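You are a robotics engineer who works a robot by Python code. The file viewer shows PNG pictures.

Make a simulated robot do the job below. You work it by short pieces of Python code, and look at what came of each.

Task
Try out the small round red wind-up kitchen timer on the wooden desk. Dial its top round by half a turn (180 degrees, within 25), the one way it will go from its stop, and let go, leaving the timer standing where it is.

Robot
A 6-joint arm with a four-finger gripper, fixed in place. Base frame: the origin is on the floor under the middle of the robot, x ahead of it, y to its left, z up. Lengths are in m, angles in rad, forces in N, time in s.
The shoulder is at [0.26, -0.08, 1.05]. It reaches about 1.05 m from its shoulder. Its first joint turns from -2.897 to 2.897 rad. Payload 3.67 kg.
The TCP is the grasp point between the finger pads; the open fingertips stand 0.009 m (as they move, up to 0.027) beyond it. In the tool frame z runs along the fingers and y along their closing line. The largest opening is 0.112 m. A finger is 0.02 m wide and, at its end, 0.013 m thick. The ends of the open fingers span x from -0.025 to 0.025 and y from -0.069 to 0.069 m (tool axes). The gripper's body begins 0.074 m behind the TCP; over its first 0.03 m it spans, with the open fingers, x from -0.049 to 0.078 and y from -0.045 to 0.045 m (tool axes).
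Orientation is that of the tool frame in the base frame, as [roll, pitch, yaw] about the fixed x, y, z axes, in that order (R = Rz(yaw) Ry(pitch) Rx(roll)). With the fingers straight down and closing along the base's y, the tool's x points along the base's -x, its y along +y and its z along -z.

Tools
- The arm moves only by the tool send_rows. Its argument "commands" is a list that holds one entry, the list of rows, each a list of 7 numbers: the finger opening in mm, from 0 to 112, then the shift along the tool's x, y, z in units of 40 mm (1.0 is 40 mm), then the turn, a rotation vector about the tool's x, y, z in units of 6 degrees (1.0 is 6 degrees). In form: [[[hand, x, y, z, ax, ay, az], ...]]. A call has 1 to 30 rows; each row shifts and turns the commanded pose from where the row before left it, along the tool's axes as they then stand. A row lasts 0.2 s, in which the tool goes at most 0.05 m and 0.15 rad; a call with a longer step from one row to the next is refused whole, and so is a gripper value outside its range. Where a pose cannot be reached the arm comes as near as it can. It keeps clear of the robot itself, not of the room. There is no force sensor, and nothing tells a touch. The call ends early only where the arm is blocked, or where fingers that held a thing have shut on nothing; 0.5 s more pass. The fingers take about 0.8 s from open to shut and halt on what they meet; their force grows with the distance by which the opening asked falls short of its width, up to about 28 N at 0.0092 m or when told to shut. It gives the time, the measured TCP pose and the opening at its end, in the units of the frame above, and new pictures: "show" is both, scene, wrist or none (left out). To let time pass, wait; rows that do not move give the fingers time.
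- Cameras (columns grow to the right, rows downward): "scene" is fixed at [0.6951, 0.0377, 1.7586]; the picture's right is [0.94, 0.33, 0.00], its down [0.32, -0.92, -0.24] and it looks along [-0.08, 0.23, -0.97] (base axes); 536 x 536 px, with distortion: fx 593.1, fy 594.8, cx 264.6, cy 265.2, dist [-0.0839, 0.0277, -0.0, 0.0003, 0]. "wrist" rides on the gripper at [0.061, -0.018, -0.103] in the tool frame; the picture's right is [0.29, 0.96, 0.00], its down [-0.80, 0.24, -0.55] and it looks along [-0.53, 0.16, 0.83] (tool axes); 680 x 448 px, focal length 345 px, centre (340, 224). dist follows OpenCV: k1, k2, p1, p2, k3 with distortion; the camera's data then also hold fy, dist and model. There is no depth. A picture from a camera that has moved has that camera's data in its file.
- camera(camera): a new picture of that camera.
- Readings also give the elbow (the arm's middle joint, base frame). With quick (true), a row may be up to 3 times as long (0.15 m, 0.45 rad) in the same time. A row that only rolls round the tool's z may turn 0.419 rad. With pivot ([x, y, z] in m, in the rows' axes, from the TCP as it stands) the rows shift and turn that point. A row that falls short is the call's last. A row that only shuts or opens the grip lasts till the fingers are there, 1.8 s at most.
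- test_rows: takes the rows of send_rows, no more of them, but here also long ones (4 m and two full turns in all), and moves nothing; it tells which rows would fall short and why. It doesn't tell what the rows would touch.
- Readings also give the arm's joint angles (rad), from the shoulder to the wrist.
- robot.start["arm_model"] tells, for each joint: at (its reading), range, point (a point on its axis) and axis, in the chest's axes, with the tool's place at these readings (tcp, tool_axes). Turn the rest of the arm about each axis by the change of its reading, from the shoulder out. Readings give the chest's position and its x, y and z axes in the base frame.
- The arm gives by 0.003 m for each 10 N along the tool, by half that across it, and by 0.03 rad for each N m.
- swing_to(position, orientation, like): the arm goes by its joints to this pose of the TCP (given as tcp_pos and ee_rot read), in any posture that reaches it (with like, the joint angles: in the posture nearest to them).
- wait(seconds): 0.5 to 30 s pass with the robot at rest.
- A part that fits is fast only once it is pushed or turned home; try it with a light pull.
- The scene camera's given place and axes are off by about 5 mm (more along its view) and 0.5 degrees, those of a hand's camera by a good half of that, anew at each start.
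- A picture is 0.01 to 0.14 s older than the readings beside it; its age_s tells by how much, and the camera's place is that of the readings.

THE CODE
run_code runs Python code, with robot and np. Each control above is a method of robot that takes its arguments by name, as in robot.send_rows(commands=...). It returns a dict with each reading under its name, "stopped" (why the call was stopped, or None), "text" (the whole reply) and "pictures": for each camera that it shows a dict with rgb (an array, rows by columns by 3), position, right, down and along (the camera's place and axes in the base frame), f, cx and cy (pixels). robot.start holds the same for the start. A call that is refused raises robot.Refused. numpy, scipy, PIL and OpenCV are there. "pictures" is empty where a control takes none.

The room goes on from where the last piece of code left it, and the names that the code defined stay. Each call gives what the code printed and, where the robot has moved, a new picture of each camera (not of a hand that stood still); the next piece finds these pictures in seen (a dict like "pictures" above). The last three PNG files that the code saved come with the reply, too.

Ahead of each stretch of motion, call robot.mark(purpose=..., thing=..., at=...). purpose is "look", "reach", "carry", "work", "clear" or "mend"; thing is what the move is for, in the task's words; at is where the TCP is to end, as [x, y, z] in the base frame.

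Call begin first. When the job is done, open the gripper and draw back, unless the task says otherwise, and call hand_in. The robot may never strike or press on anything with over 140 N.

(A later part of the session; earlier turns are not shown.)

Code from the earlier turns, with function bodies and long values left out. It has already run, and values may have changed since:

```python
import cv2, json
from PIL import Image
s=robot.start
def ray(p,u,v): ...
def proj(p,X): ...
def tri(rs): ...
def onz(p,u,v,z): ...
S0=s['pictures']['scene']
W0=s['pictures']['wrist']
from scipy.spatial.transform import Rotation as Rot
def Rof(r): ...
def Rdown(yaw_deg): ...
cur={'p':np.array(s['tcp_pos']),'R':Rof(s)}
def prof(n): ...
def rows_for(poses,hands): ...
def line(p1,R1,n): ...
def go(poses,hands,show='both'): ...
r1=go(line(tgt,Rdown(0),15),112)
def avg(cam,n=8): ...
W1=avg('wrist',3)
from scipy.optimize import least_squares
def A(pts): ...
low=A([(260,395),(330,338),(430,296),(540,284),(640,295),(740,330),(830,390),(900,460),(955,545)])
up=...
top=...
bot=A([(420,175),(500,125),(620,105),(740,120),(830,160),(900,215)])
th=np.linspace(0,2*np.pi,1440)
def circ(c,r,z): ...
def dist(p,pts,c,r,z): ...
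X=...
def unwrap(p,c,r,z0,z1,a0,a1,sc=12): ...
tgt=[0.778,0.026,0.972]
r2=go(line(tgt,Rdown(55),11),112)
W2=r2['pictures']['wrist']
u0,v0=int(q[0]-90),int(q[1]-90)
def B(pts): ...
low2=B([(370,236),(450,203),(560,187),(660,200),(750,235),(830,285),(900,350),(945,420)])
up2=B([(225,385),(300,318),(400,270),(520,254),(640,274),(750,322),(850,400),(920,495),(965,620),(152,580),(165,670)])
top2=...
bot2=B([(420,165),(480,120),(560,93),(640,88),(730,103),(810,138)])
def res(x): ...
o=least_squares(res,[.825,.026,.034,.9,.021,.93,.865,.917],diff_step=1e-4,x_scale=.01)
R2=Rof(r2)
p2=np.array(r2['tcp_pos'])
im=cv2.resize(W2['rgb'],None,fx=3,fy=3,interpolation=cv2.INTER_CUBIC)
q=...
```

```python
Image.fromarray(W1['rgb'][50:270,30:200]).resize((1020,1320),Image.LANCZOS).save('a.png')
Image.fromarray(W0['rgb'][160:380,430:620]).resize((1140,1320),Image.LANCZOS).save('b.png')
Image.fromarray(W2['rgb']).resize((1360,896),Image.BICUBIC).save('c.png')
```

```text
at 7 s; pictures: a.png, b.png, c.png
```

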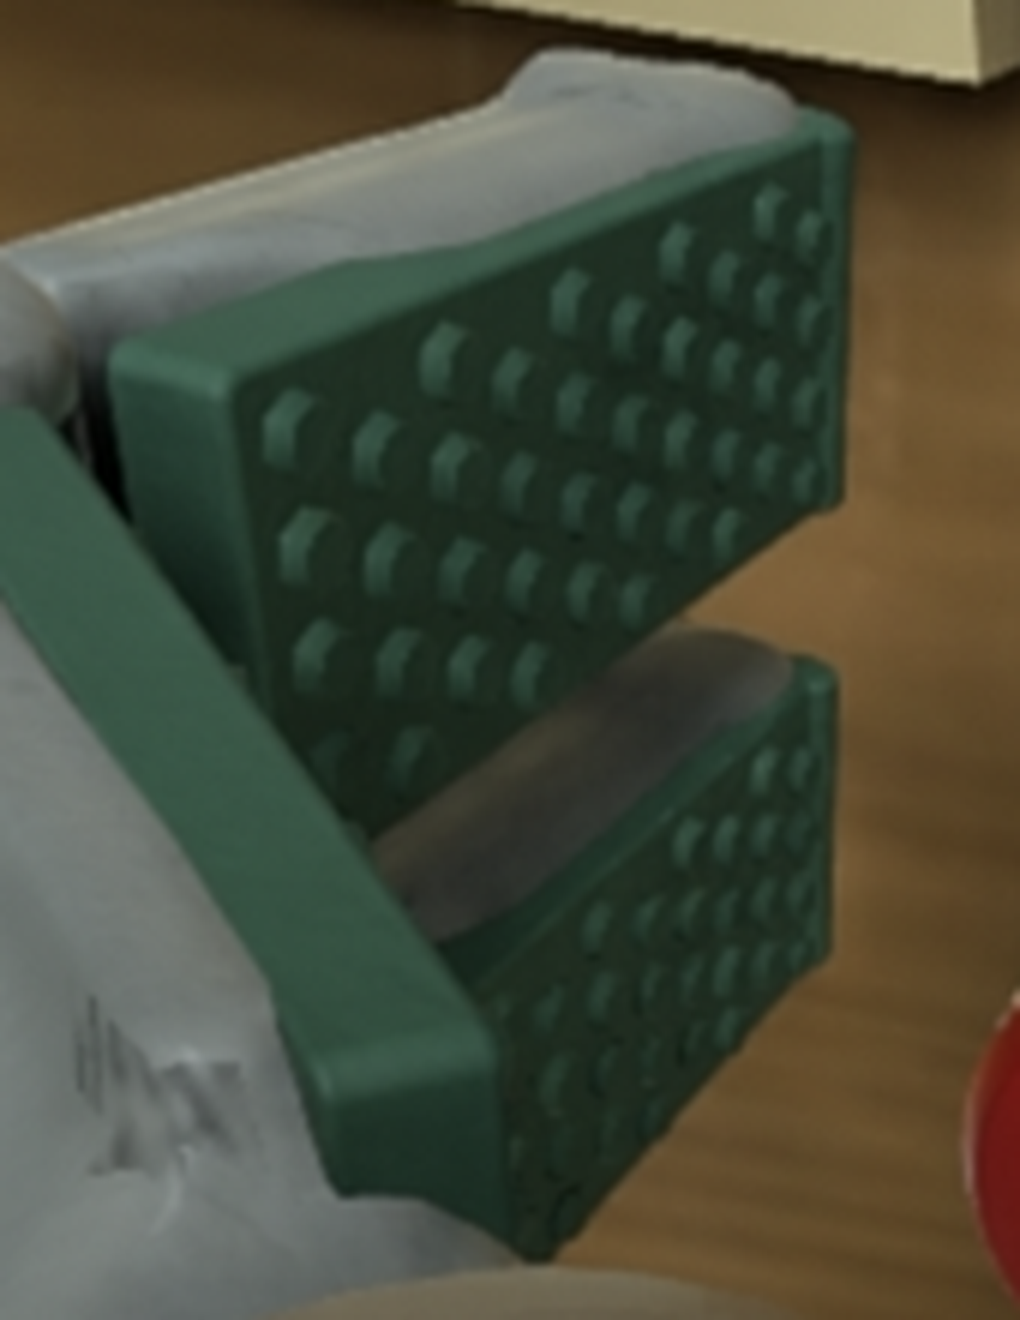

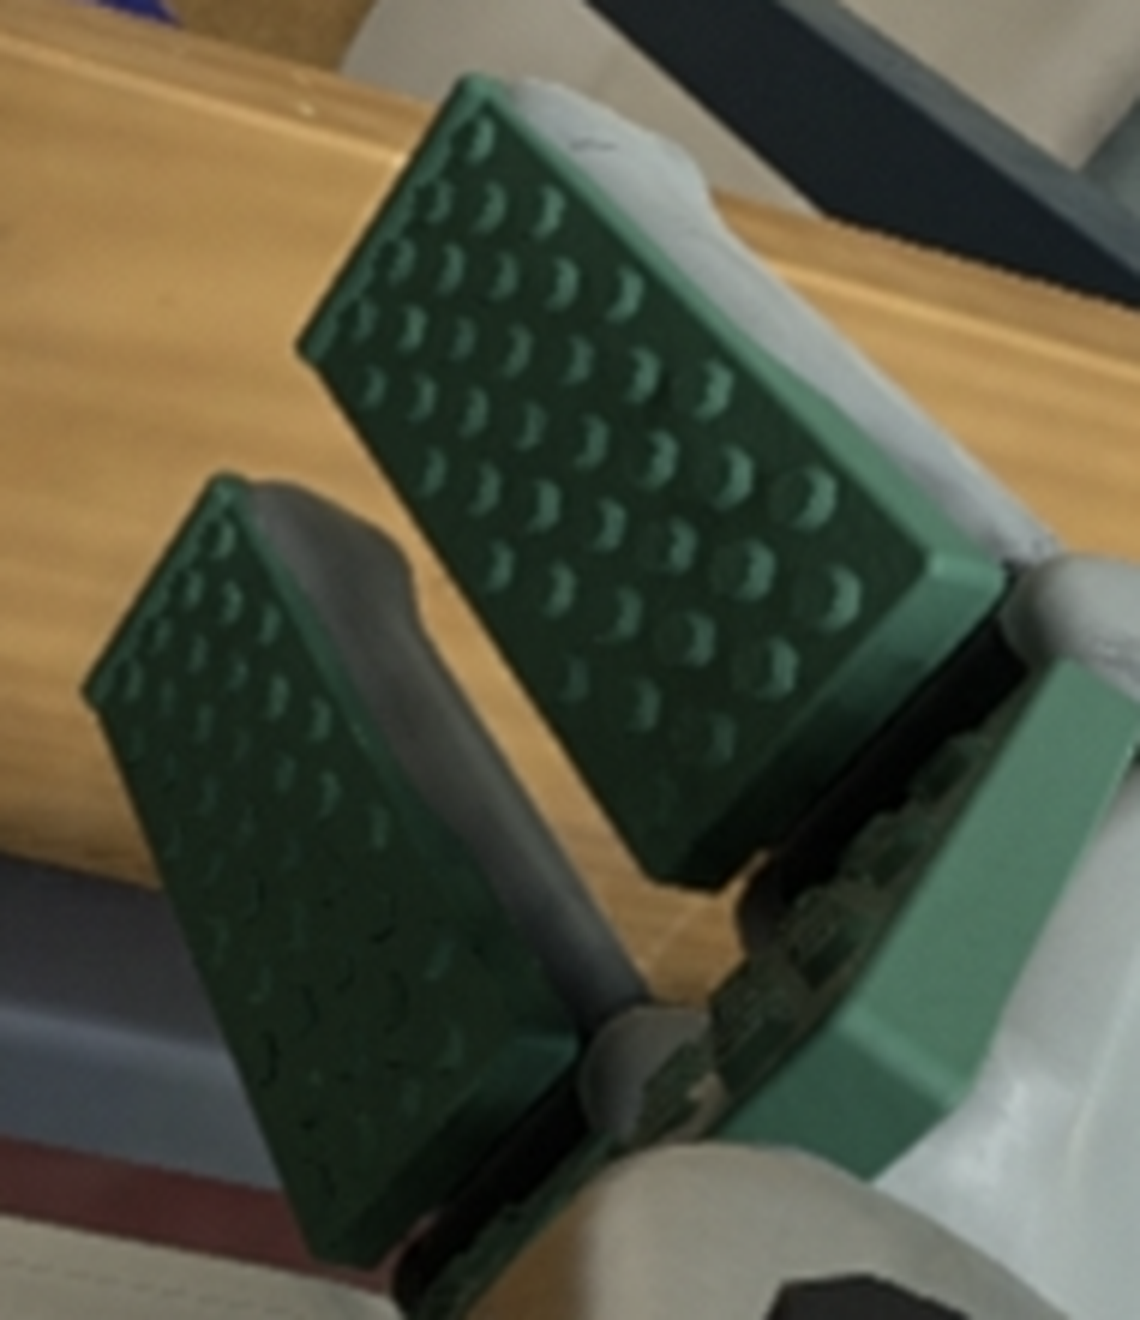

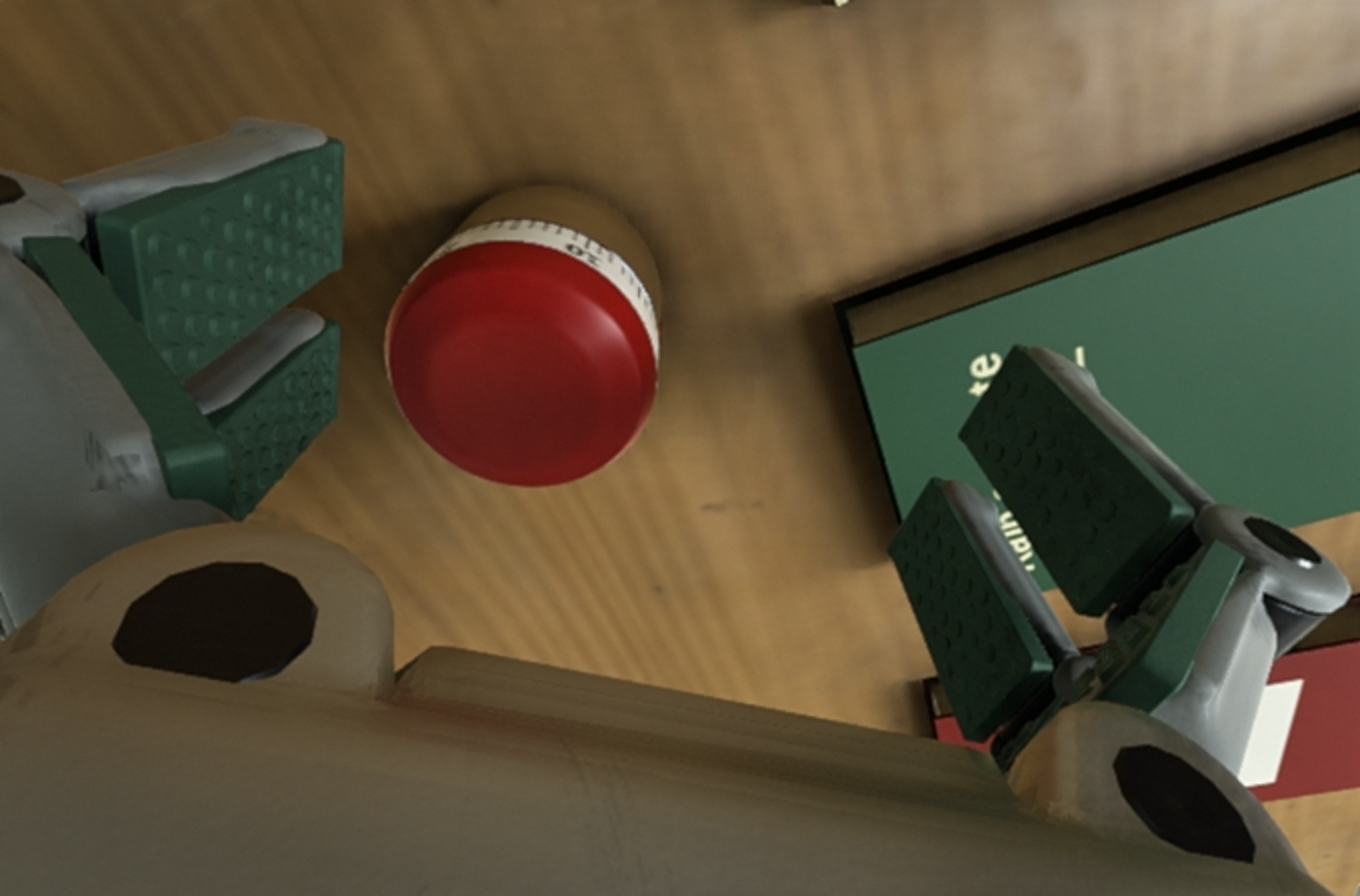

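```python
FL=np.array([(30+x/6-.5,50+y/6-.5) for x,y in [(856,132),(843,503),(838,678),(830,958)]])
FR=np.array([(430+x/6-.5,160+y/6-.5) for x,y in [(463,74),(295,349),(215,474),(80,692)]])
def corr(p,d):
    M=np.c_[p['right'],p['down'],p['along']];q=dict(p)
    q['position']=np.array(p['position'])+M@d[:3]
    M2=M@Rot.from_rotvec(d[3:6]).as_matrix();q['right'],q['down'],q['along']=M2.T;return q
def dist(p,pts,c,r,z):
    q=proj(p,circ(c,r,z));i=np.argmin(np.linalg.norm(pts[:,None]-q[None,:-1],axis=2),1)
    t=q[i+1]-q[i];t/=np.linalg.norm(t,axis=1)[:,None];e=pts-q[i]
    return t[:,0]*e[:,1]-t[:,1]*e[:,0]
h=lambda a:np.array(a)/2-.5
feats=[{'S':h((547,398)),'0':h((457,412))},{'S':h((642,428)),'0':h((441,531))},{'S':h((611,519)),'0':h((289,498)),'2':h((1303,680))},{'S':h((581,458)),'0':h((368,460))},{'S':h((728,434)),'0':h((460,614))},
 {'S':h((614,810)),'1':h((647,265)),'2':h((853,347))},{'S':h((650,659)),'1':h((1016,345))},{'S':h((562,908)),'1':h((386,128))},{'S':h((686,568)),'1':h((1195,404)),'2':h((934,719))},{'S':h((703,748)),'1':h((787,412)),'2':h((731,506))},{'1':h((825,511)),'2':h((658,589))}]
sc_pts=np.array([(310+x/10-.5,400+y/10-.5) for x,y in [(200,420),(260,275),(420,203),(580,258),(678,440),(620,615),(450,685),(270,605)]])
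P0=np.array([tri([ray({'S':S0,'0':W0,'1':W1,'2':W2}[k],*v) for k,v in f.items()])[0] for f in feats])
def resB(x,wf=1):
    t=x[:8];dw=x[8:14];ds=x[14:20];fg=x[20:24];P=x[24:].reshape(-1,3)
    C={'S':corr(S0,ds),'0':corr(W0,dw),'1':corr(W1,dw),'2':corr(W2,dw)}
    r=[]
    for k,(a,b,c,d) in {'1':(low,up,top,bot),'2':(low2,up2,top2,bot2)}.items():
        r+=[2*dist(C[k],a,t[:2],t[2],t[3]),2*dist(C[k],b,t[:2],t[2],t[7]),.7*dist(C[k],c,t[:2],t[4],t[5]),.7*dist(C[k],d,t[:2],t[2],t[6])]
    r+=[2*dist(C['S'],sc_pts,t[:2],t[2],t[7])]
    for f,X in zip(feats,P):
        for k,v in f.items(): r.append((proj(C[k],X)[0]-v)/.6)
    xs=[fg[0],fg[1],-fg[1],-fg[0]]
    r.append(wf*(proj(C['2'],p2+R2.apply([[a,-fg[2],fg[3]] for a in xs]))-FL).ravel())
    r.append(wf*(proj(C['2'],p2+R2.apply([[a,fg[2],fg[3]] for a in xs]))-FR).ravel())
    r+=[dw/np.r_[[.003]*3,[.005]*3],ds/np.r_[.005,.005,.01,[.009]*3],(fg-[.025,.005,.056,.009])/[.001,.001,.001,.001]]
    return np.concatenate(r)
x0=np.r_[.822,.028,.034,.9,.021,.93,.867,.92,np.zeros(12),.025,.005,.056,.009,P0.ravel()]
np.set_printoptions(suppress=True,linewidth=160)
for wf in (0,1):
    ob=least_squares(resB,x0,args=(wf,),x_scale=.01,loss='soft_l1')
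    sd=np.sqrt(np.diag(np.linalg.inv(ob.jac.T@ob.jac)))
    print(wf,'rms',np.sqrt(np.mean(ob.fun**2)));print('timer',ob.x[:8].round(4),sd[:8].round(4));print('dw',ob.x[8:14].round(4),'ds',ob.x[14:20].round(4),'fg',ob.x[20:24].round(4));print(ob.x[24:].reshape(-1,3)[:,2].round(4))
print(ob.fun[-32:].round(1))
DW=ob.x[8:14];DS=ob.x[14:20];T=ob.x[:8]
```

```text
0 rms 10.909201436761071
timer [0.813  0.0313 0.0308 0.9212 0.0193 0.9467 0.8907 0.9369] [0.0008 0.0006 0.0004 0.0052 0.0003 0.0049 0.0055 0.005 ]
dw [ 0.0056  0.0045  0.001  -0.0066 -0.0155  0.0209] ds [-0.0012  0.0022  0.0058 -0.0004 -0.0092  0.0009] fg [0.025 0.005 0.056 0.009]
[0.8986 0.9012 0.8998 0.9008 0.9008 0.9154 0.9245 0.8976 0.9062 0.8858 0.8847]
1 rms 10.298082880899543
timer [0.8136 0.0318 0.031  0.9178 0.0193 0.9433 0.8865 0.9336] [0.0003 0.0004 0.0002 0.0013 0.0003 0.0013 0.0017 0.0013]
dw [ 0.0055  0.0037  0.0037  0.002  -0.0144  0.0009] ds [-0.0005  0.0017  0.0039 -0.0003 -0.0108 -0.0009] fg [0.0251 0.0053 0.0567 0.0089]
[0.8981 0.8992 0.893  0.9    0.8975 0.9111 0.915  0.9001 0.8987 0.88   0.8793]
[-0.8  0.9  0.2  0.9  0.6  0.2  1.1  0.5  0.4 -1.3  0.4 -1.   0.5 -0.2  1.  -0.3  1.8  1.2  1.2  0.4 -2.9  0.2 -0.1  0.3  0.4 -0.  -1.2 -0.1  0.1  0.3  0.7
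 -0.1]
at 7 s; pictures: none, as the robot has not moved
```

```python
def show_res():
    C={'S':corr(S0,ob.x[14:20]),'0':corr(W0,ob.x[8:14]),'1':corr(W1,ob.x[8:14]),'2':corr(W2,ob.x[8:14])}
    for f,X in zip(feats,ob.x[24:].reshape(-1,3)): print(X.round(4),{k:(proj(C[k],X)[0]-v).round(1) for k,v in f.items()})
show_res()
del feats[2]['2'];feats.append({'S':h((515,488)),'2':h((1303,680))})
P0=np.array([tri([ray({'S':S0,'0':W0,'1':W1,'2':W2}[k],*v) for k,v in f.items()])[0] for f in feats])
x0=np.r_[ob.x[:24],P0.ravel()]
for wf in (0,1):
    ob=least_squares(resB,x0,args=(wf,),x_scale=.01,loss='soft_l1')
    sd=np.sqrt(np.diag(np.linalg.inv(ob.jac.T@ob.jac)))
    print(wf,'rms',np.sqrt(np.mean(ob.fun**2)));print('timer',ob.x[:8].round(4),sd[:8].round(4));print('dw',ob.x[8:14].round(4),'ds',ob.x[14:20].round(4),'fg',ob.x[20:24].round(4))
show_res();print(ob.fun[:85].round(1))
DW=ob.x[8:14];DS=ob.x[14:20];T=ob.x[:8]
Image.fromarray(np.vstack([unwrap(corr(W,DW),T[:2],T[2],T[3]-.012,T[7]+.005,110,290,14) for W in (W1,W2)])).save('b.png')
```

```text
[0.5948 0.3357 0.8981] {'S': array([ 0.4, -0.3]), '0': array([-0.2, -0.2])}
[0.6705 0.3358 0.8992] {'S': array([ 0., -0.]), '0': array([-0., -0.])}
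[0.6508 0.2559 0.893 ] {'S': array([-13.8,  -0.4]), '0': array([ -0.4, -19.1]), '2': array([-76.3,   1.1])}
[0.634  0.2972 0.9   ] {'S': array([-0.4,  0.2]), '0': array([0.2, 0.2])}
[0.7333 0.3524 0.8975] {'S': array([-0.4,  0.5]), '0': array([0.3, 0.3])}
[0.7388 0.0605 0.9111] {'S': array([-0.2,  0. ]), '1': array([-0.1, -0.2]), '2': array([-0.2,  0.3])}
[0.7302 0.1681 0.915 ] {'S': array([0.2, 0.3]), '1': array([ 0.1, -0.1])}
[ 0.7265 -0.0143  0.9001] {'S': array([-0.2,  0.1]), '1': array([0. , 0.1])}
[0.7371 0.2452 0.8987] {'S': array([ 1.9, -0.5]), '1': array([-0.6, -0.2]), '2': array([0.6, 0.3])}
[0.7883 0.1248 0.88  ] {'S': array([0.3, 0. ]), '1': array([0.1, 0.6]), '2': array([ 0.4, -0.5])}
[0.8275 0.1564 0.8793] {'1': array([0.1, 0.5]), '2': array([ 0.2, -0.4])}
0 rms 0.7000786006481255
timer [0.8148 0.0315 0.0312 0.9174 0.0195 0.9432 0.8863 0.9333] [0.0004 0.0005 0.0003 0.0045 0.0003 0.0044 0.0048 0.0044]
dw [ 0.0022  0.0027  0.0017 -0.0049  0.0005 -0.0033] ds [-0.0006  0.0015 -0.0032  0.0018 -0.0101  0.0022] fg [0.025 0.005 0.056 0.009]
1 rms 0.7889698320759752
timer [0.8138 0.0322 0.0308 0.917  0.0192 0.9425 0.8858 0.9328] [0.0003 0.0003 0.0002 0.0013 0.0002 0.0013 0.0017 0.0013]
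dw [ 0.0043  0.0035  0.0048  0.0015 -0.0079 -0.0018] ds [-0.0009  0.0021  0.0079  0.0001 -0.0081  0.0043] fg [0.0248 0.0052 0.0563 0.0089]
[0.5968 0.3368 0.8951] {'S': array([ 0.2, -0.1]), '0': array([-0.1, -0.1])}
[0.6728 0.337  0.896 ] {'S': array([ 0.1, -0.1]), '0': array([-0.1, -0.1])}
[0.6719 0.2606 0.8974] {'S': array([-0.5,  0.3]), '0': array([0.2, 0.3])}
[0.6361 0.2983 0.8972] {'S': array([-0.4,  0.3]), '0': array([0.2, 0.2])}
[0.7358 0.3539 0.8942] {'S': array([-0.1,  0.1]), '0': array([0.1, 0.1])}
[0.739  0.0606 0.9106] {'S': array([-0.5,  0.4]), '1': array([-0. , -0.4]), '2': array([-0.3,  0.5])}
[0.7306 0.1691 0.9128] {'S': array([-0.1, -0.1]), '1': array([-0.,  0.])}
[ 0.7265 -0.013   0.9025] {'S': array([-0.2,  0.1]), '1': array([0. , 0.1])}
[0.7364 0.2448 0.8988] {'S': array([ 0.5, -0.8]), '1': array([-0.7, -0.3]), '2': array([0.3, 0.6])}
[0.7881 0.1252 0.8795] {'S': array([-0.2, -0.2]), '1': array([0. , 0.4]), '2': array([ 0.1, -0.3])}
[0.8269 0.1568 0.8789] {'1': array([0. , 0.2]), '2': array([ 0.1, -0.2])}
[0.5984 0.2603 0.9004] {'S': array([ 0.6, -0.1]), '2': array([ 0.2, -0.1])}
[-0.4 -0.7 -0.3 -0.3 -0.1 -0.4 -1.8 -2.4 -1.6 -1.1 -0.1 -0.1  0.2  0.3  0.2  0.3  0.2  0.   1.2 -1.4  0.5 -0.6 -1.  -1.1 -0.7 -0.5 -0.7  0.3  1.4  1.   0.1
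 -0.1 -0.  -0.3  0.2  0.1  0.2 -0.1 -0.6  0.7  0.5  1.1  1.1  0.5  0.7  1.7  1.5 -2.1 -1.6  0.   0.8  0.2 -0.4 -1.  -1.9 -1.6 -0.2  0.2  0.6 -0.8 -0.8  0.5
  1.5  1.4  0.8  0.7  0.5 -0.6 -1.  -0.7  0.1  0.3  0.2  0.   0.   0.   2.3  2.4  0.8 -0.1  1.1  1.8  0.2  0.5  0.3]
at 7 s; pictures: b.png
```

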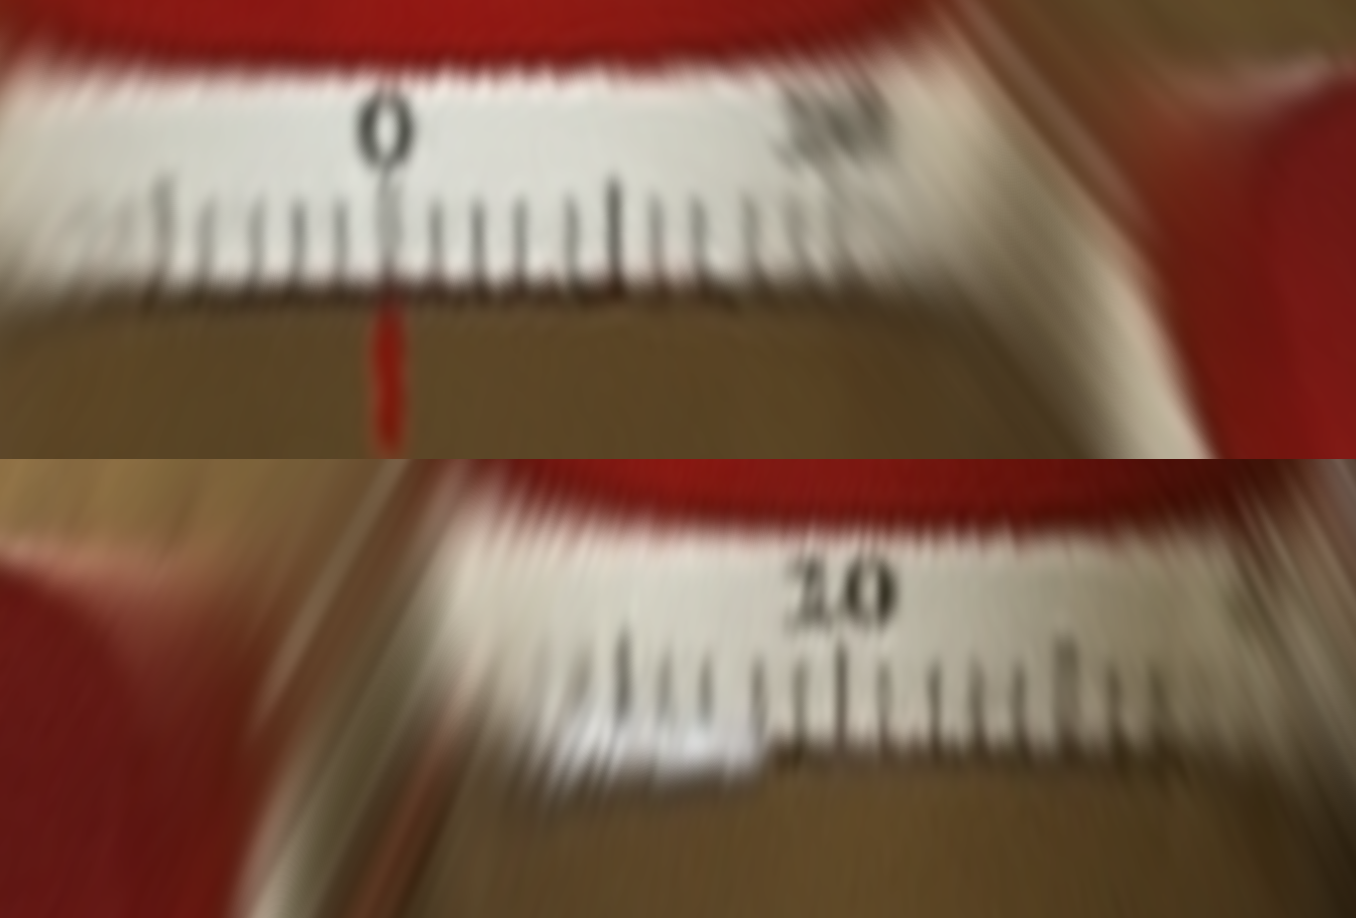

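```python
tgt=np.array([0.8142,0.0320,0.9455])
robot.mark(purpose='reach',thing='top of the red kitchen timer',at=tgt.tolist())
r3=go(line(tgt+[0.0008,-0.0016,0.0003],Rdown(60),6),112)
W3=r3['pictures']['wrist']
def overlay(W,name,T=T):
    C=corr(W,DW);im=cv2.resize(W['rgb'],None,fx=3,fy=3,interpolation=cv2.INTER_CUBIC)
    for r,z in ((T[2],T[3]),(T[2],T[7]),(T[4],T[5])):
        for q in proj(C,circ(T[:2],r,z))[::24]: cv2.circle(im,tuple(((q+.5)*3).astype(int)),2,(0,255,255),-1)
    Image.fromarray(im[150:1150,400:1600]).save(name)
overlay(W3,'a.png')
```

```text
time: 8.1
tcp_pos: [0.8171, 0.033, 0.9461]
ee_rot: [3.138, 0.003, -2.092]
gripper_width: 0.112
joint angles: [-0.321, 0.529, 0.0, 1.74, 0.005, 0.873, -0.731]
elbow: [0.4955, -0.0044, 1.3968]
joints allow a turn about the tool's z of: [3.665, -2.269]
chest position: [0.2622, -0.0003, 1.048]
chest axes: [[1.0, 0.0, -0.0017], [0.0, 1.0, 0.0], [0.0017, 0.0, 1.0]]
stopped None
at 8 s; pictures: scene, wrist, a.png
```

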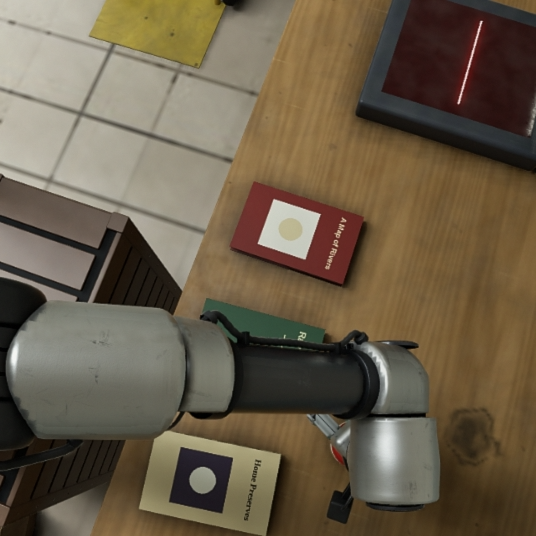

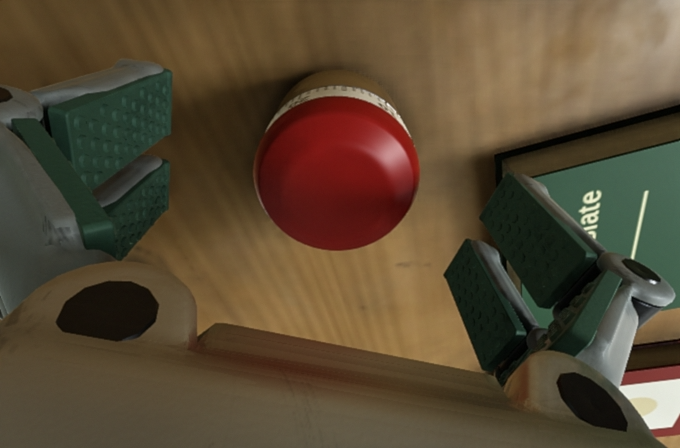

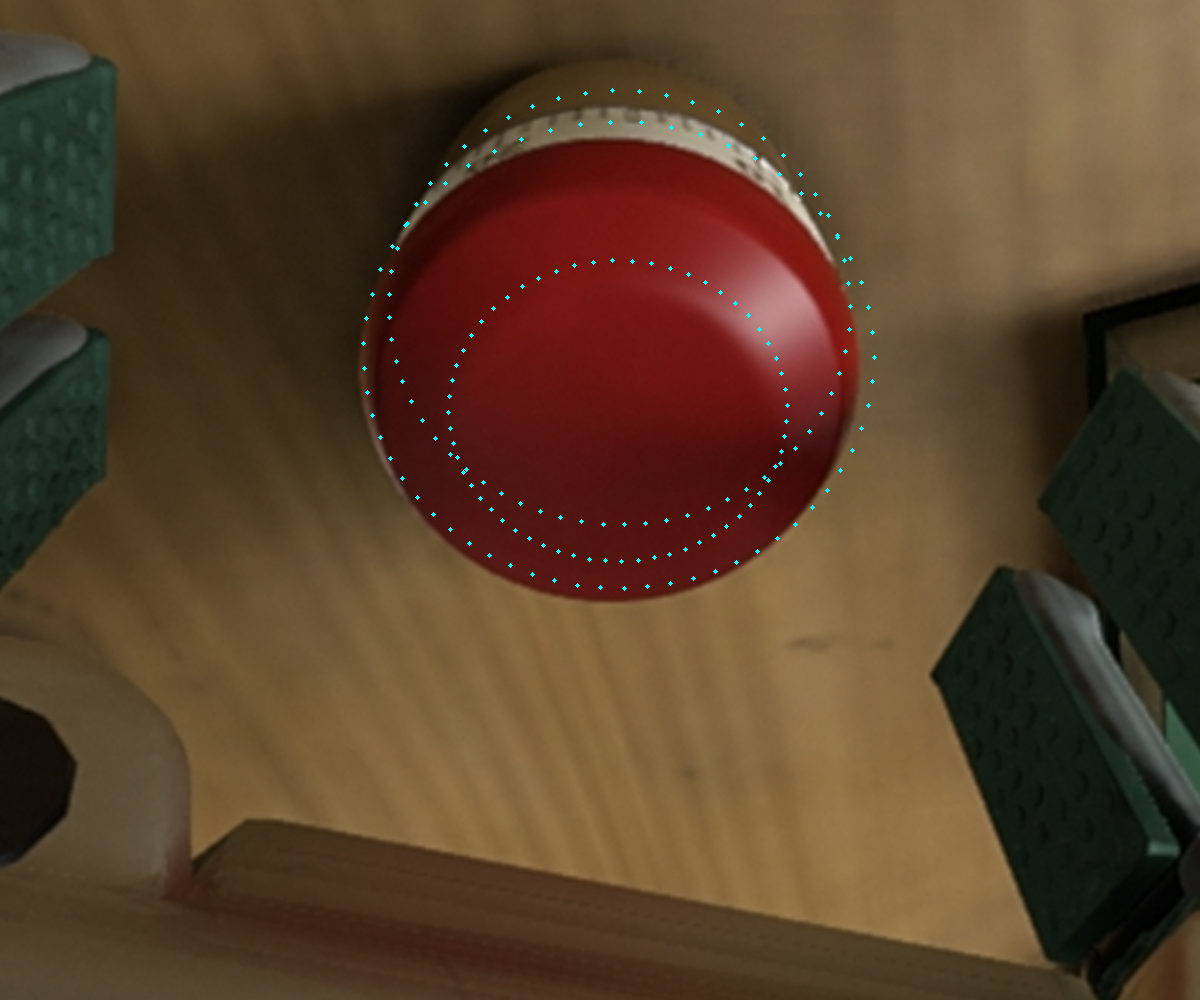

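```python
def Cc(pts): return np.array([((x+400)/3-.5,(y+150)/3-.5) for x,y in pts])
low3=Cc([(450,167),(500,133),(560,112),(620,107),(690,120),(750,150)])
up3=Cc([(400,245),(450,193),(520,154),(610,139),(700,156),(770,198),(830,265),(861,385),(359,365),(372,440),(403,495)])
R3=Rof(r3);p3=np.array(r3['tcp_pos']);C3=corr(W3,DW)
for rad in (.030,.0308,.0316,.0324):
    f=lambda x:np.r_[dist(C3,low3,x[:2],rad,x[2]),dist(C3,up3,x[:2],rad,x[3])]
    o3=least_squares(f,[.815,.033,.917,.933],x_scale=.01);print(rad,o3.x.round(4),np.sqrt(np.mean(o3.fun**2)).round(2),'tool',R3.inv().apply(np.r_[o3.x[:2],o3.x[3]]-p3).round(4))
for r,W in ((s,W0),(r1,W1),(r2,W2),(r3,W3)):
    print(Rof(r).inv().apply(W['position']-np.array(r['tcp_pos'])).round(4),Rof(r).inv().apply(W['along']).round(4))
feats[9]['3']=Cc([(838,643)])[0];feats[10]['3']=Cc([(688,772)])[0]
def resC(x):
    t=x[:8];dw=x[8:14];ds=x[14:20];fg=x[20:24];N=x[24:48].reshape(4,6);P=x[48:].reshape(-1,3)
    C={'S':corr(S0,ds),**{str(i):corr(W,dw+N[i]) for i,W in enumerate((W0,W1,W2,W3))}}
    r=[]
    for k,(a,b,c,d) in {'1':(low,up,top,bot),'2':(low2,up2,top2,bot2)}.items():
        r+=[2*dist(C[k],a,t[:2],t[2],t[3]),2*dist(C[k],b,t[:2],t[2],t[7]),.7*dist(C[k],c,t[:2],t[4],t[5]),.7*dist(C[k],d,t[:2],t[2],t[6])]
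    r+=[2*dist(C['3'],low3,t[:2],t[2],t[3]),2*dist(C['3'],up3,t[:2],t[2],t[7]),2*dist(C['S'],sc_pts,t[:2],t[2],t[7])]
    for f,X in zip(feats,P):
        for k,v in f.items(): r.append((proj(C[k],X)[0]-v)/.6)
    xs=[fg[0],fg[1],-fg[1],-fg[0]];Cf=corr(W2,dw)
    r.append((proj(Cf,p2+R2.apply([[a,-fg[2],fg[3]] for a in xs]))-FL).ravel())
    r.append((proj(Cf,p2+R2.apply([[a,fg[2],fg[3]] for a in xs]))-FR).ravel())
    r+=[dw/np.r_[[.003]*3,[.005]*3],ds/np.r_[.005,.005,.01,[.009]*3],(fg-[.025,.005,.056,.009])/.001,(N/np.r_[[.001]*3,[.002]*3]).ravel()]
    return np.concatenate(r)
oc=least_squares(resC,np.r_[ob.x[:24],np.zeros(24),ob.x[24:]],x_scale=.01,loss='soft_l1')
sd=np.sqrt(np.diag(np.linalg.inv(oc.jac.T@oc.jac)))
print('rms',np.sqrt(np.mean(oc.fun**2)));print('timer',oc.x[:8].round(4),sd[:8].round(4));print('dw',oc.x[8:14].round(4),'fg',oc.x[20:24].round(4));print(oc.x[24:48].reshape(4,6).round(4));print(oc.x[48:].reshape(-1,3)[:,2].round(4))
DW=oc.x[8:14];DS=oc.x[14:20];T=oc.x[:8];C3=corr(W3,DW);rad=T[2]
o3=least_squares(f,[.815,.033,.917,.933],x_scale=.01);print(o3.x.round(4),'minus tcp',(np.r_[o3.x[:3]]-p3).round(4))
```

```text
0.03 [0.815  0.0326 0.9181 0.9347] 0.41 tool [0.0014 0.0016 0.0114]
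0.0308 [0.8154 0.0341 0.9147 0.9317] 0.41 tool [-0.0001  0.0019  0.0144]
0.0316 [0.8158 0.0355 0.9112 0.9287] 0.41 tool [-0.0015  0.0023  0.0174]
0.0324 [0.8162 0.037  0.9078 0.9257] 0.41 tool [-0.003   0.0027  0.0204]
[ 0.06   -0.0171 -0.1029] [-0.5275  0.1628  0.8338]
[ 0.0615 -0.019  -0.104 ] [-0.53    0.1612  0.8326]
[ 0.0613 -0.019  -0.1032] [-0.5294  0.1598  0.8332]
[ 0.0602 -0.0181 -0.1031] [-0.53    0.1594  0.8329]
rms 0.688885197385541
timer [0.8147 0.0332 0.0312 0.9161 0.0195 0.942  0.885  0.9321] [0.0009 0.001  0.0003 0.0022 0.0003 0.0021 0.0025 0.0021]
dw [ 0.0035  0.0029  0.0031 -0.0043 -0.0001 -0.0022] fg [0.0252 0.0053 0.057  0.0089]
[[-0.     -0.     -0.     -0.      0.0001 -0.0002]
 [ 0.0004 -0.0003  0.0003  0.0003 -0.0004  0.0003]
 [-0.0006  0.0006  0.0002 -0.0003  0.0006 -0.0007]
 [ 0.0003 -0.0006 -0.0007 -0.0004 -0.0004  0.0004]]
[0.8994 0.8995 0.8999 0.9005 0.8974 0.9107 0.9123 0.9014 0.9008 0.8802 0.8801 0.903 ]
[0.8152 0.034  0.9148 0.9316] minus tcp [-0.0019  0.001  -0.0313]
at 8 s; pictures: none, as the robot has not moved
```

```python
robot.mark(purpose='reach',thing='top of the red kitchen timer',at=[0.815,0.0337,0.945])
p=cur['p']+[-0.0019,0.0007,-0.0012]
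r4=go([(p,cur['R']),(p,cur['R'])],[50,50])
W4=r4['pictures']['wrist']
Image.fromarray(W4['rgb'][20:330,130:540]).resize((1230,930),Image.LANCZOS).save('a.png')
```

```text
time: 9.2
tcp_pos: [0.8142, 0.034, 0.945]
ee_rot: [3.138, 0.002, -2.092]
gripper_width: 0.0607
joint angles: [-0.325, 0.525, 0.0, 1.747, 0.005, 0.867, -0.728]
elbow: [0.4948, -0.0, 1.3976]
joints allow a turn about the tool's z of: [3.665, -2.269]
chest position: [0.2622, -0.0002, 1.048]
chest axes: [[1.0, 0.0, -0.0017], [0.0, 1.0, -0.0001], [0.0017, 0.0001, 1.0]]
stopped None
at 9 s; pictures: scene, wrist, a.png
```

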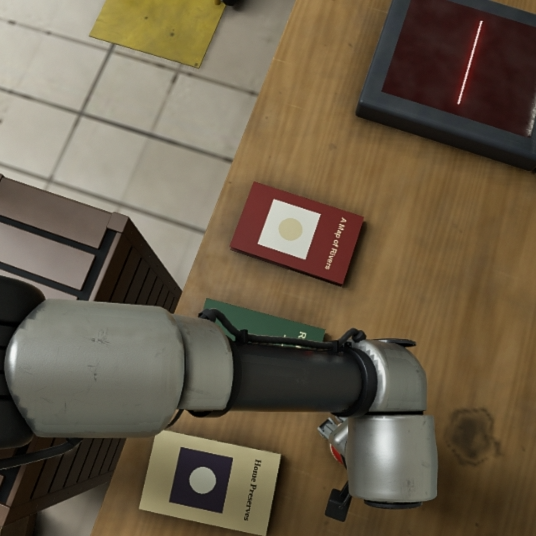

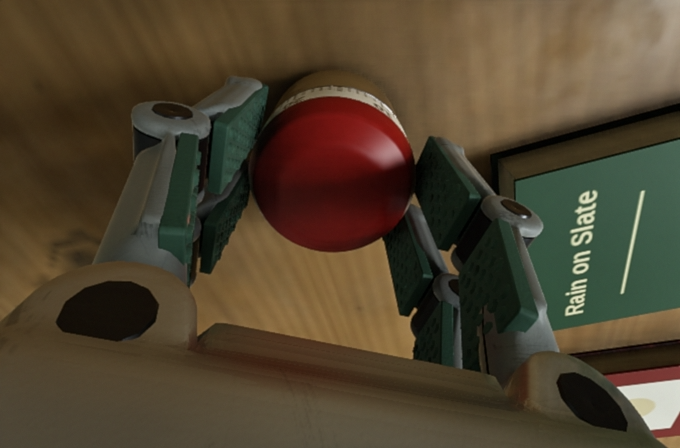

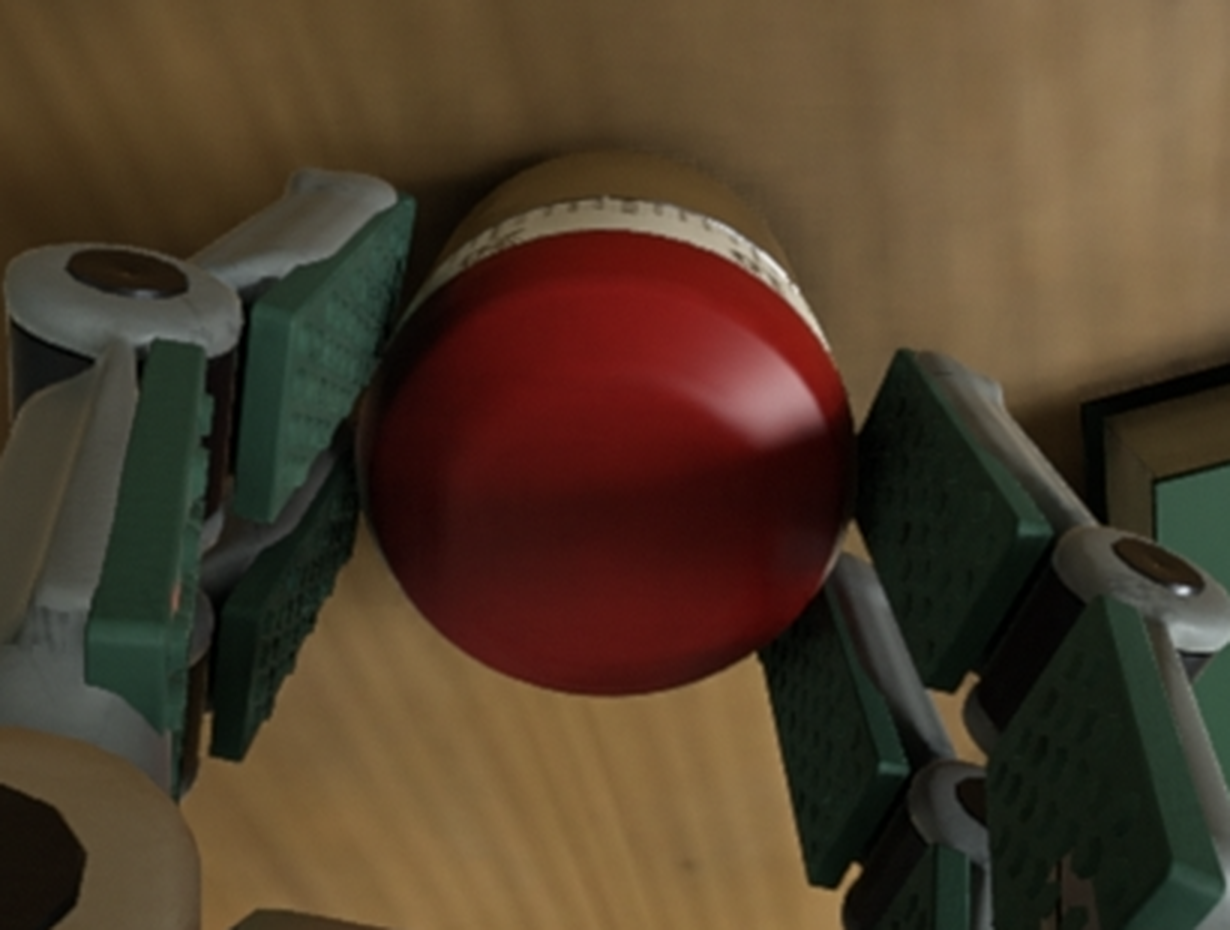

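```python
C4=corr(W2,DW)
for x,y in ((414,198),(900,350)):
    o_,d_=ray(C4,130+x/3-.5,20+y/3-.5);o_=R2.inv().apply(o_-p2);d_=R2.inv().apply(d_)
    tip=o_+d_*(.0252-o_[0])/d_[0];print('tip',tip.round(4))
    assert tip[2]<0.030
pp=cur['p']+[0,0,-0.002]
full=[(pp,Rdown(60))]+[(pp,Rdown(60-182*t)) for t in prof(20)]
print(robot.test_rows(commands=[rows_for(full,[50]*len(full))])['text'])
robot.mark(purpose='work',thing='top of the red kitchen timer',at=[0.8147,0.0337,0.944])
r5=go([(pp,Rdown(60))]+[(pp,Rdown(60-65*t)) for t in prof(9)],50)
W5=r5['pictures']['wrist']
Image.fromarray(W5['rgb'][20:330,130:540]).resize((1230,930),Image.LANCZOS).save('a.png')
Image.fromarray(np.vstack([W['rgb'][60:150,255:425] for W in (W4,W5)])).resize((1190,1260),Image.LANCZOS).save('b.png')
```

```text
tip [ 0.0252 -0.031   0.0255]
tip [0.0252 0.0308 0.0242]
every row is in reach
time: 11.6
tcp_pos: [0.8144, 0.0328, 0.9445]
ee_rot: [3.142, 0.002, 3.056]
gripper_width: 0.0607
joint angles: [-0.325, 0.524, 0.0, 1.752, 0.0, 0.862, 0.41]
elbow: [0.4968, -0.0023, 1.394]
joints allow a turn about the tool's z of: [2.618, -3.316]
chest position: [0.262, -0.0004, 1.0481]
chest axes: [[1.0, -0.0001, -0.0015], [0.0001, 1.0, 0.0001], [0.0015, -0.0001, 1.0]]
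stopped None
at 12 s; pictures: scene, wrist, a.png, b.png
```

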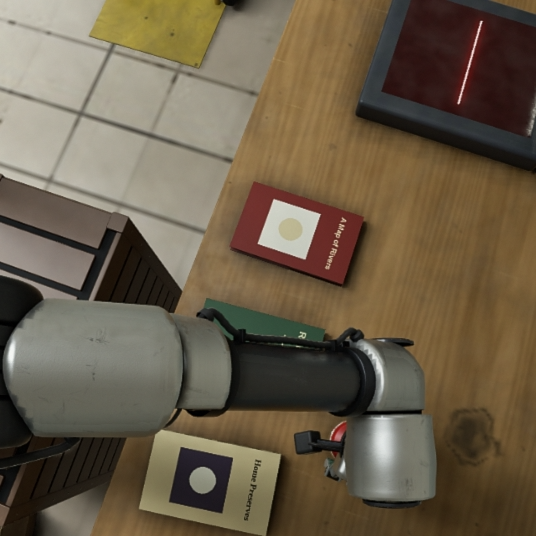

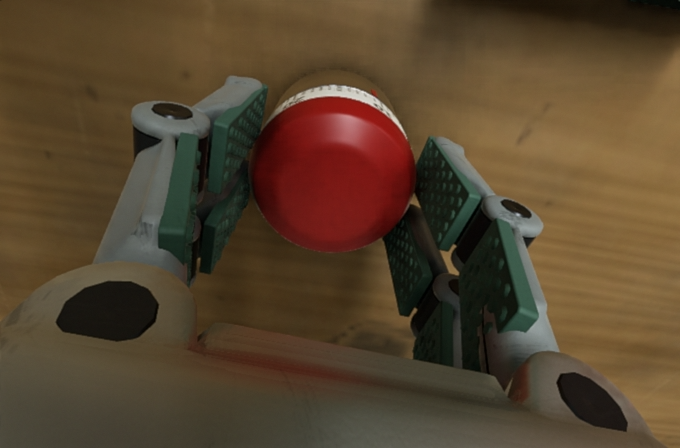

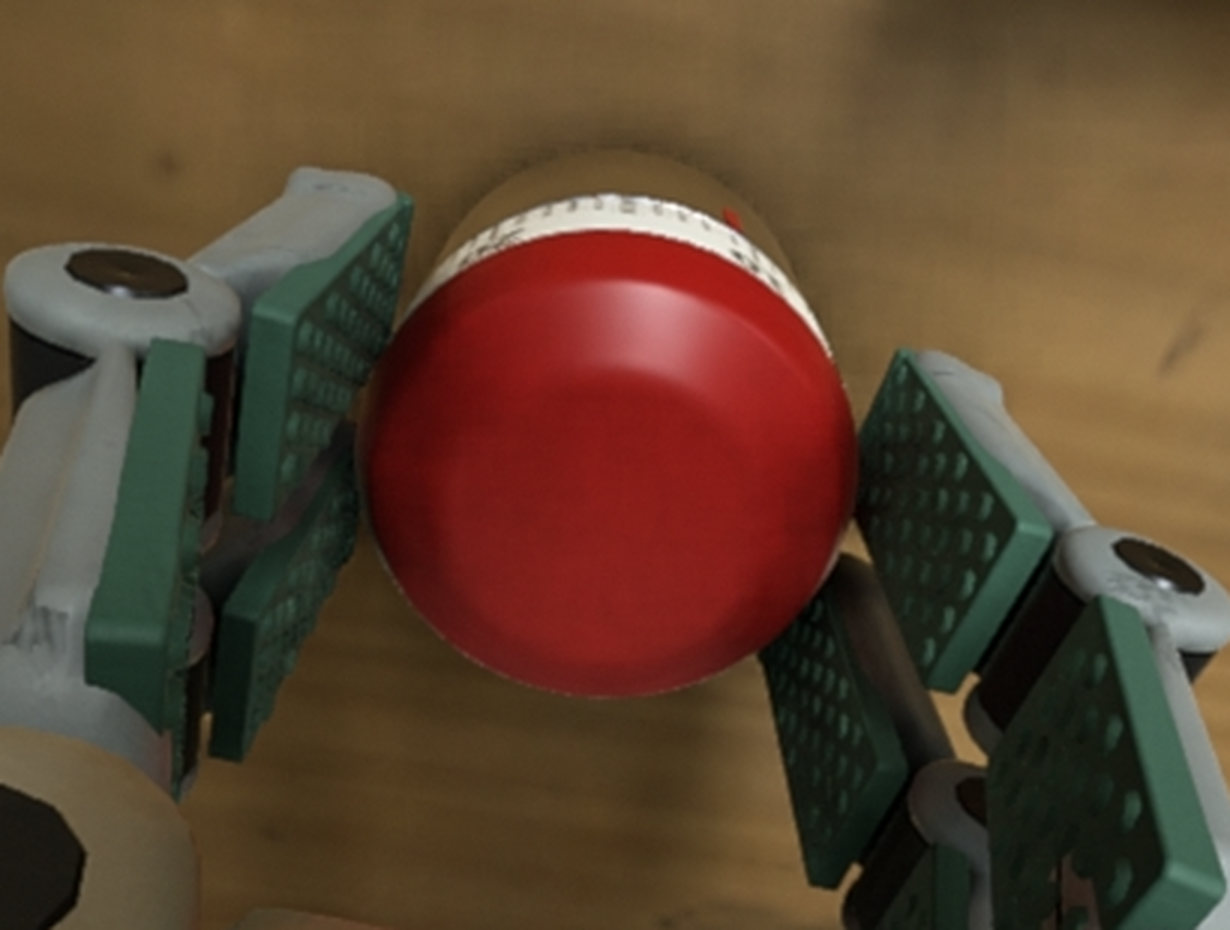

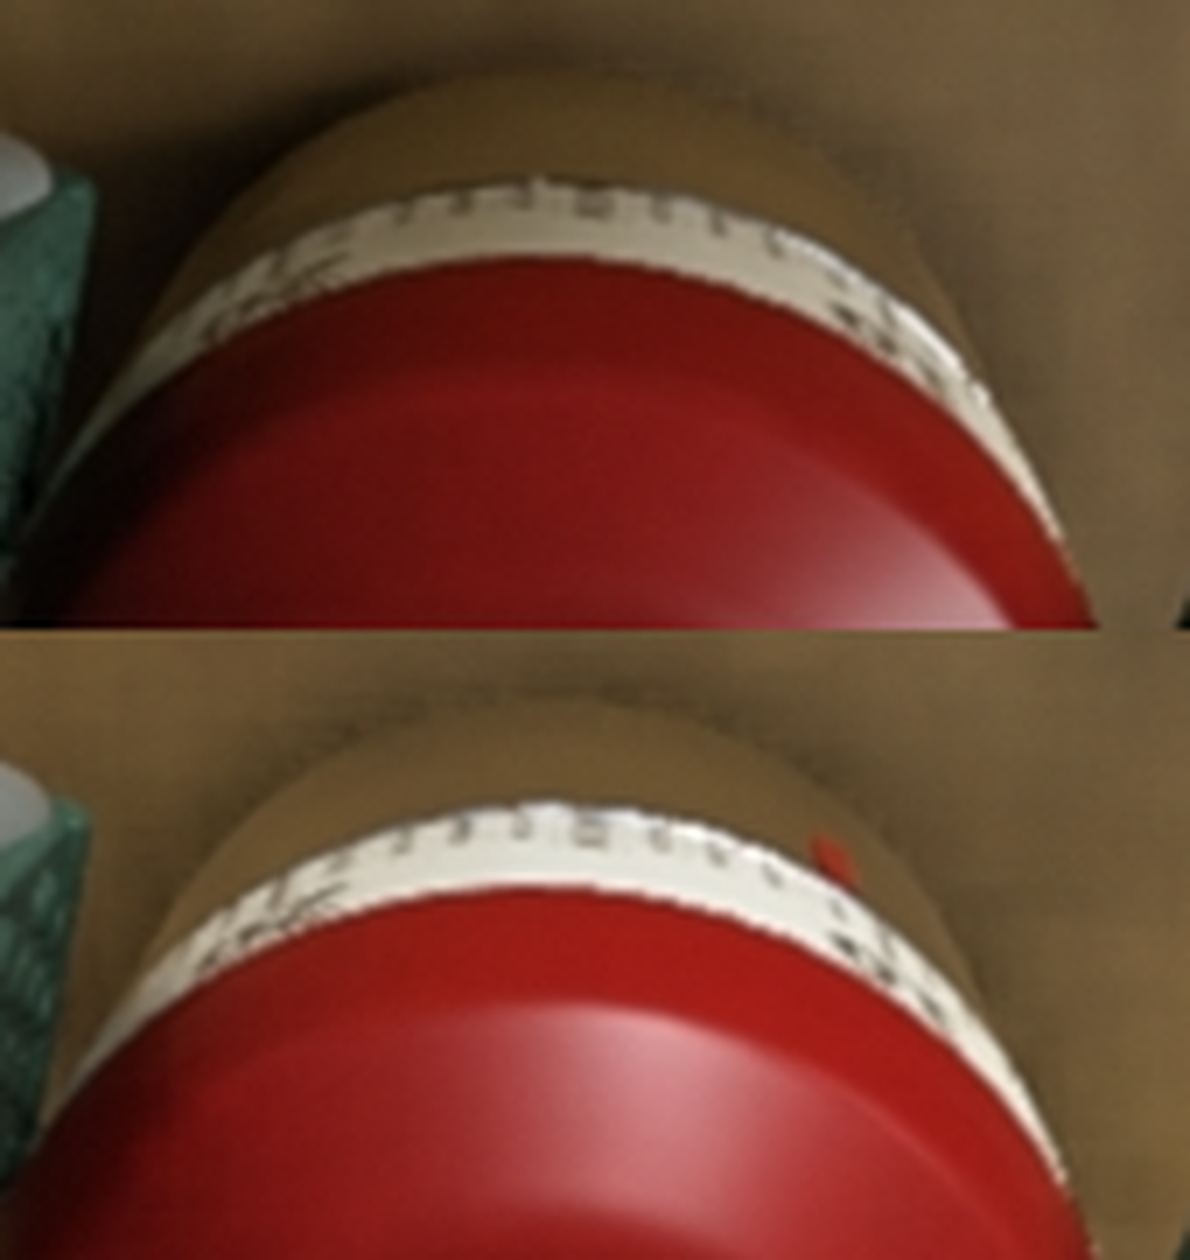

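```python
robot.mark(purpose='work',thing='top of the red kitchen timer',at=[0.8147,0.0332,0.944])
pq=pp+[0,0,-0.0006]
r6=go([(pq,Rdown(-5-117*t)) for t in prof(14)],50)
W6=r6['pictures']['wrist']
Image.fromarray(np.vstack([W['rgb'][60:150,255:425] for W in (W5,W6)])).resize((1190,1260),Image.LANCZOS).save('b.png')
```

```text
time: 14.6
tcp_pos: [0.8135, 0.0341, 0.9452]
ee_rot: [-3.141, 0.002, 1.013]
gripper_width: 0.0607
joint angles: [-0.326, 0.524, 0.0, 1.752, -0.002, 0.864, 2.454]
elbow: [0.4968, -0.0023, 1.394]
joints allow a turn about the tool's z of: [0.524, -5.411]
chest position: [0.2619, -0.0002, 1.0481]
chest axes: [[1.0, 0.0, -0.0014], [0.0, 1.0, -0.0001], [0.0014, 0.0001, 1.0]]
stopped None
at 15 s; pictures: scene, wrist, b.png
```

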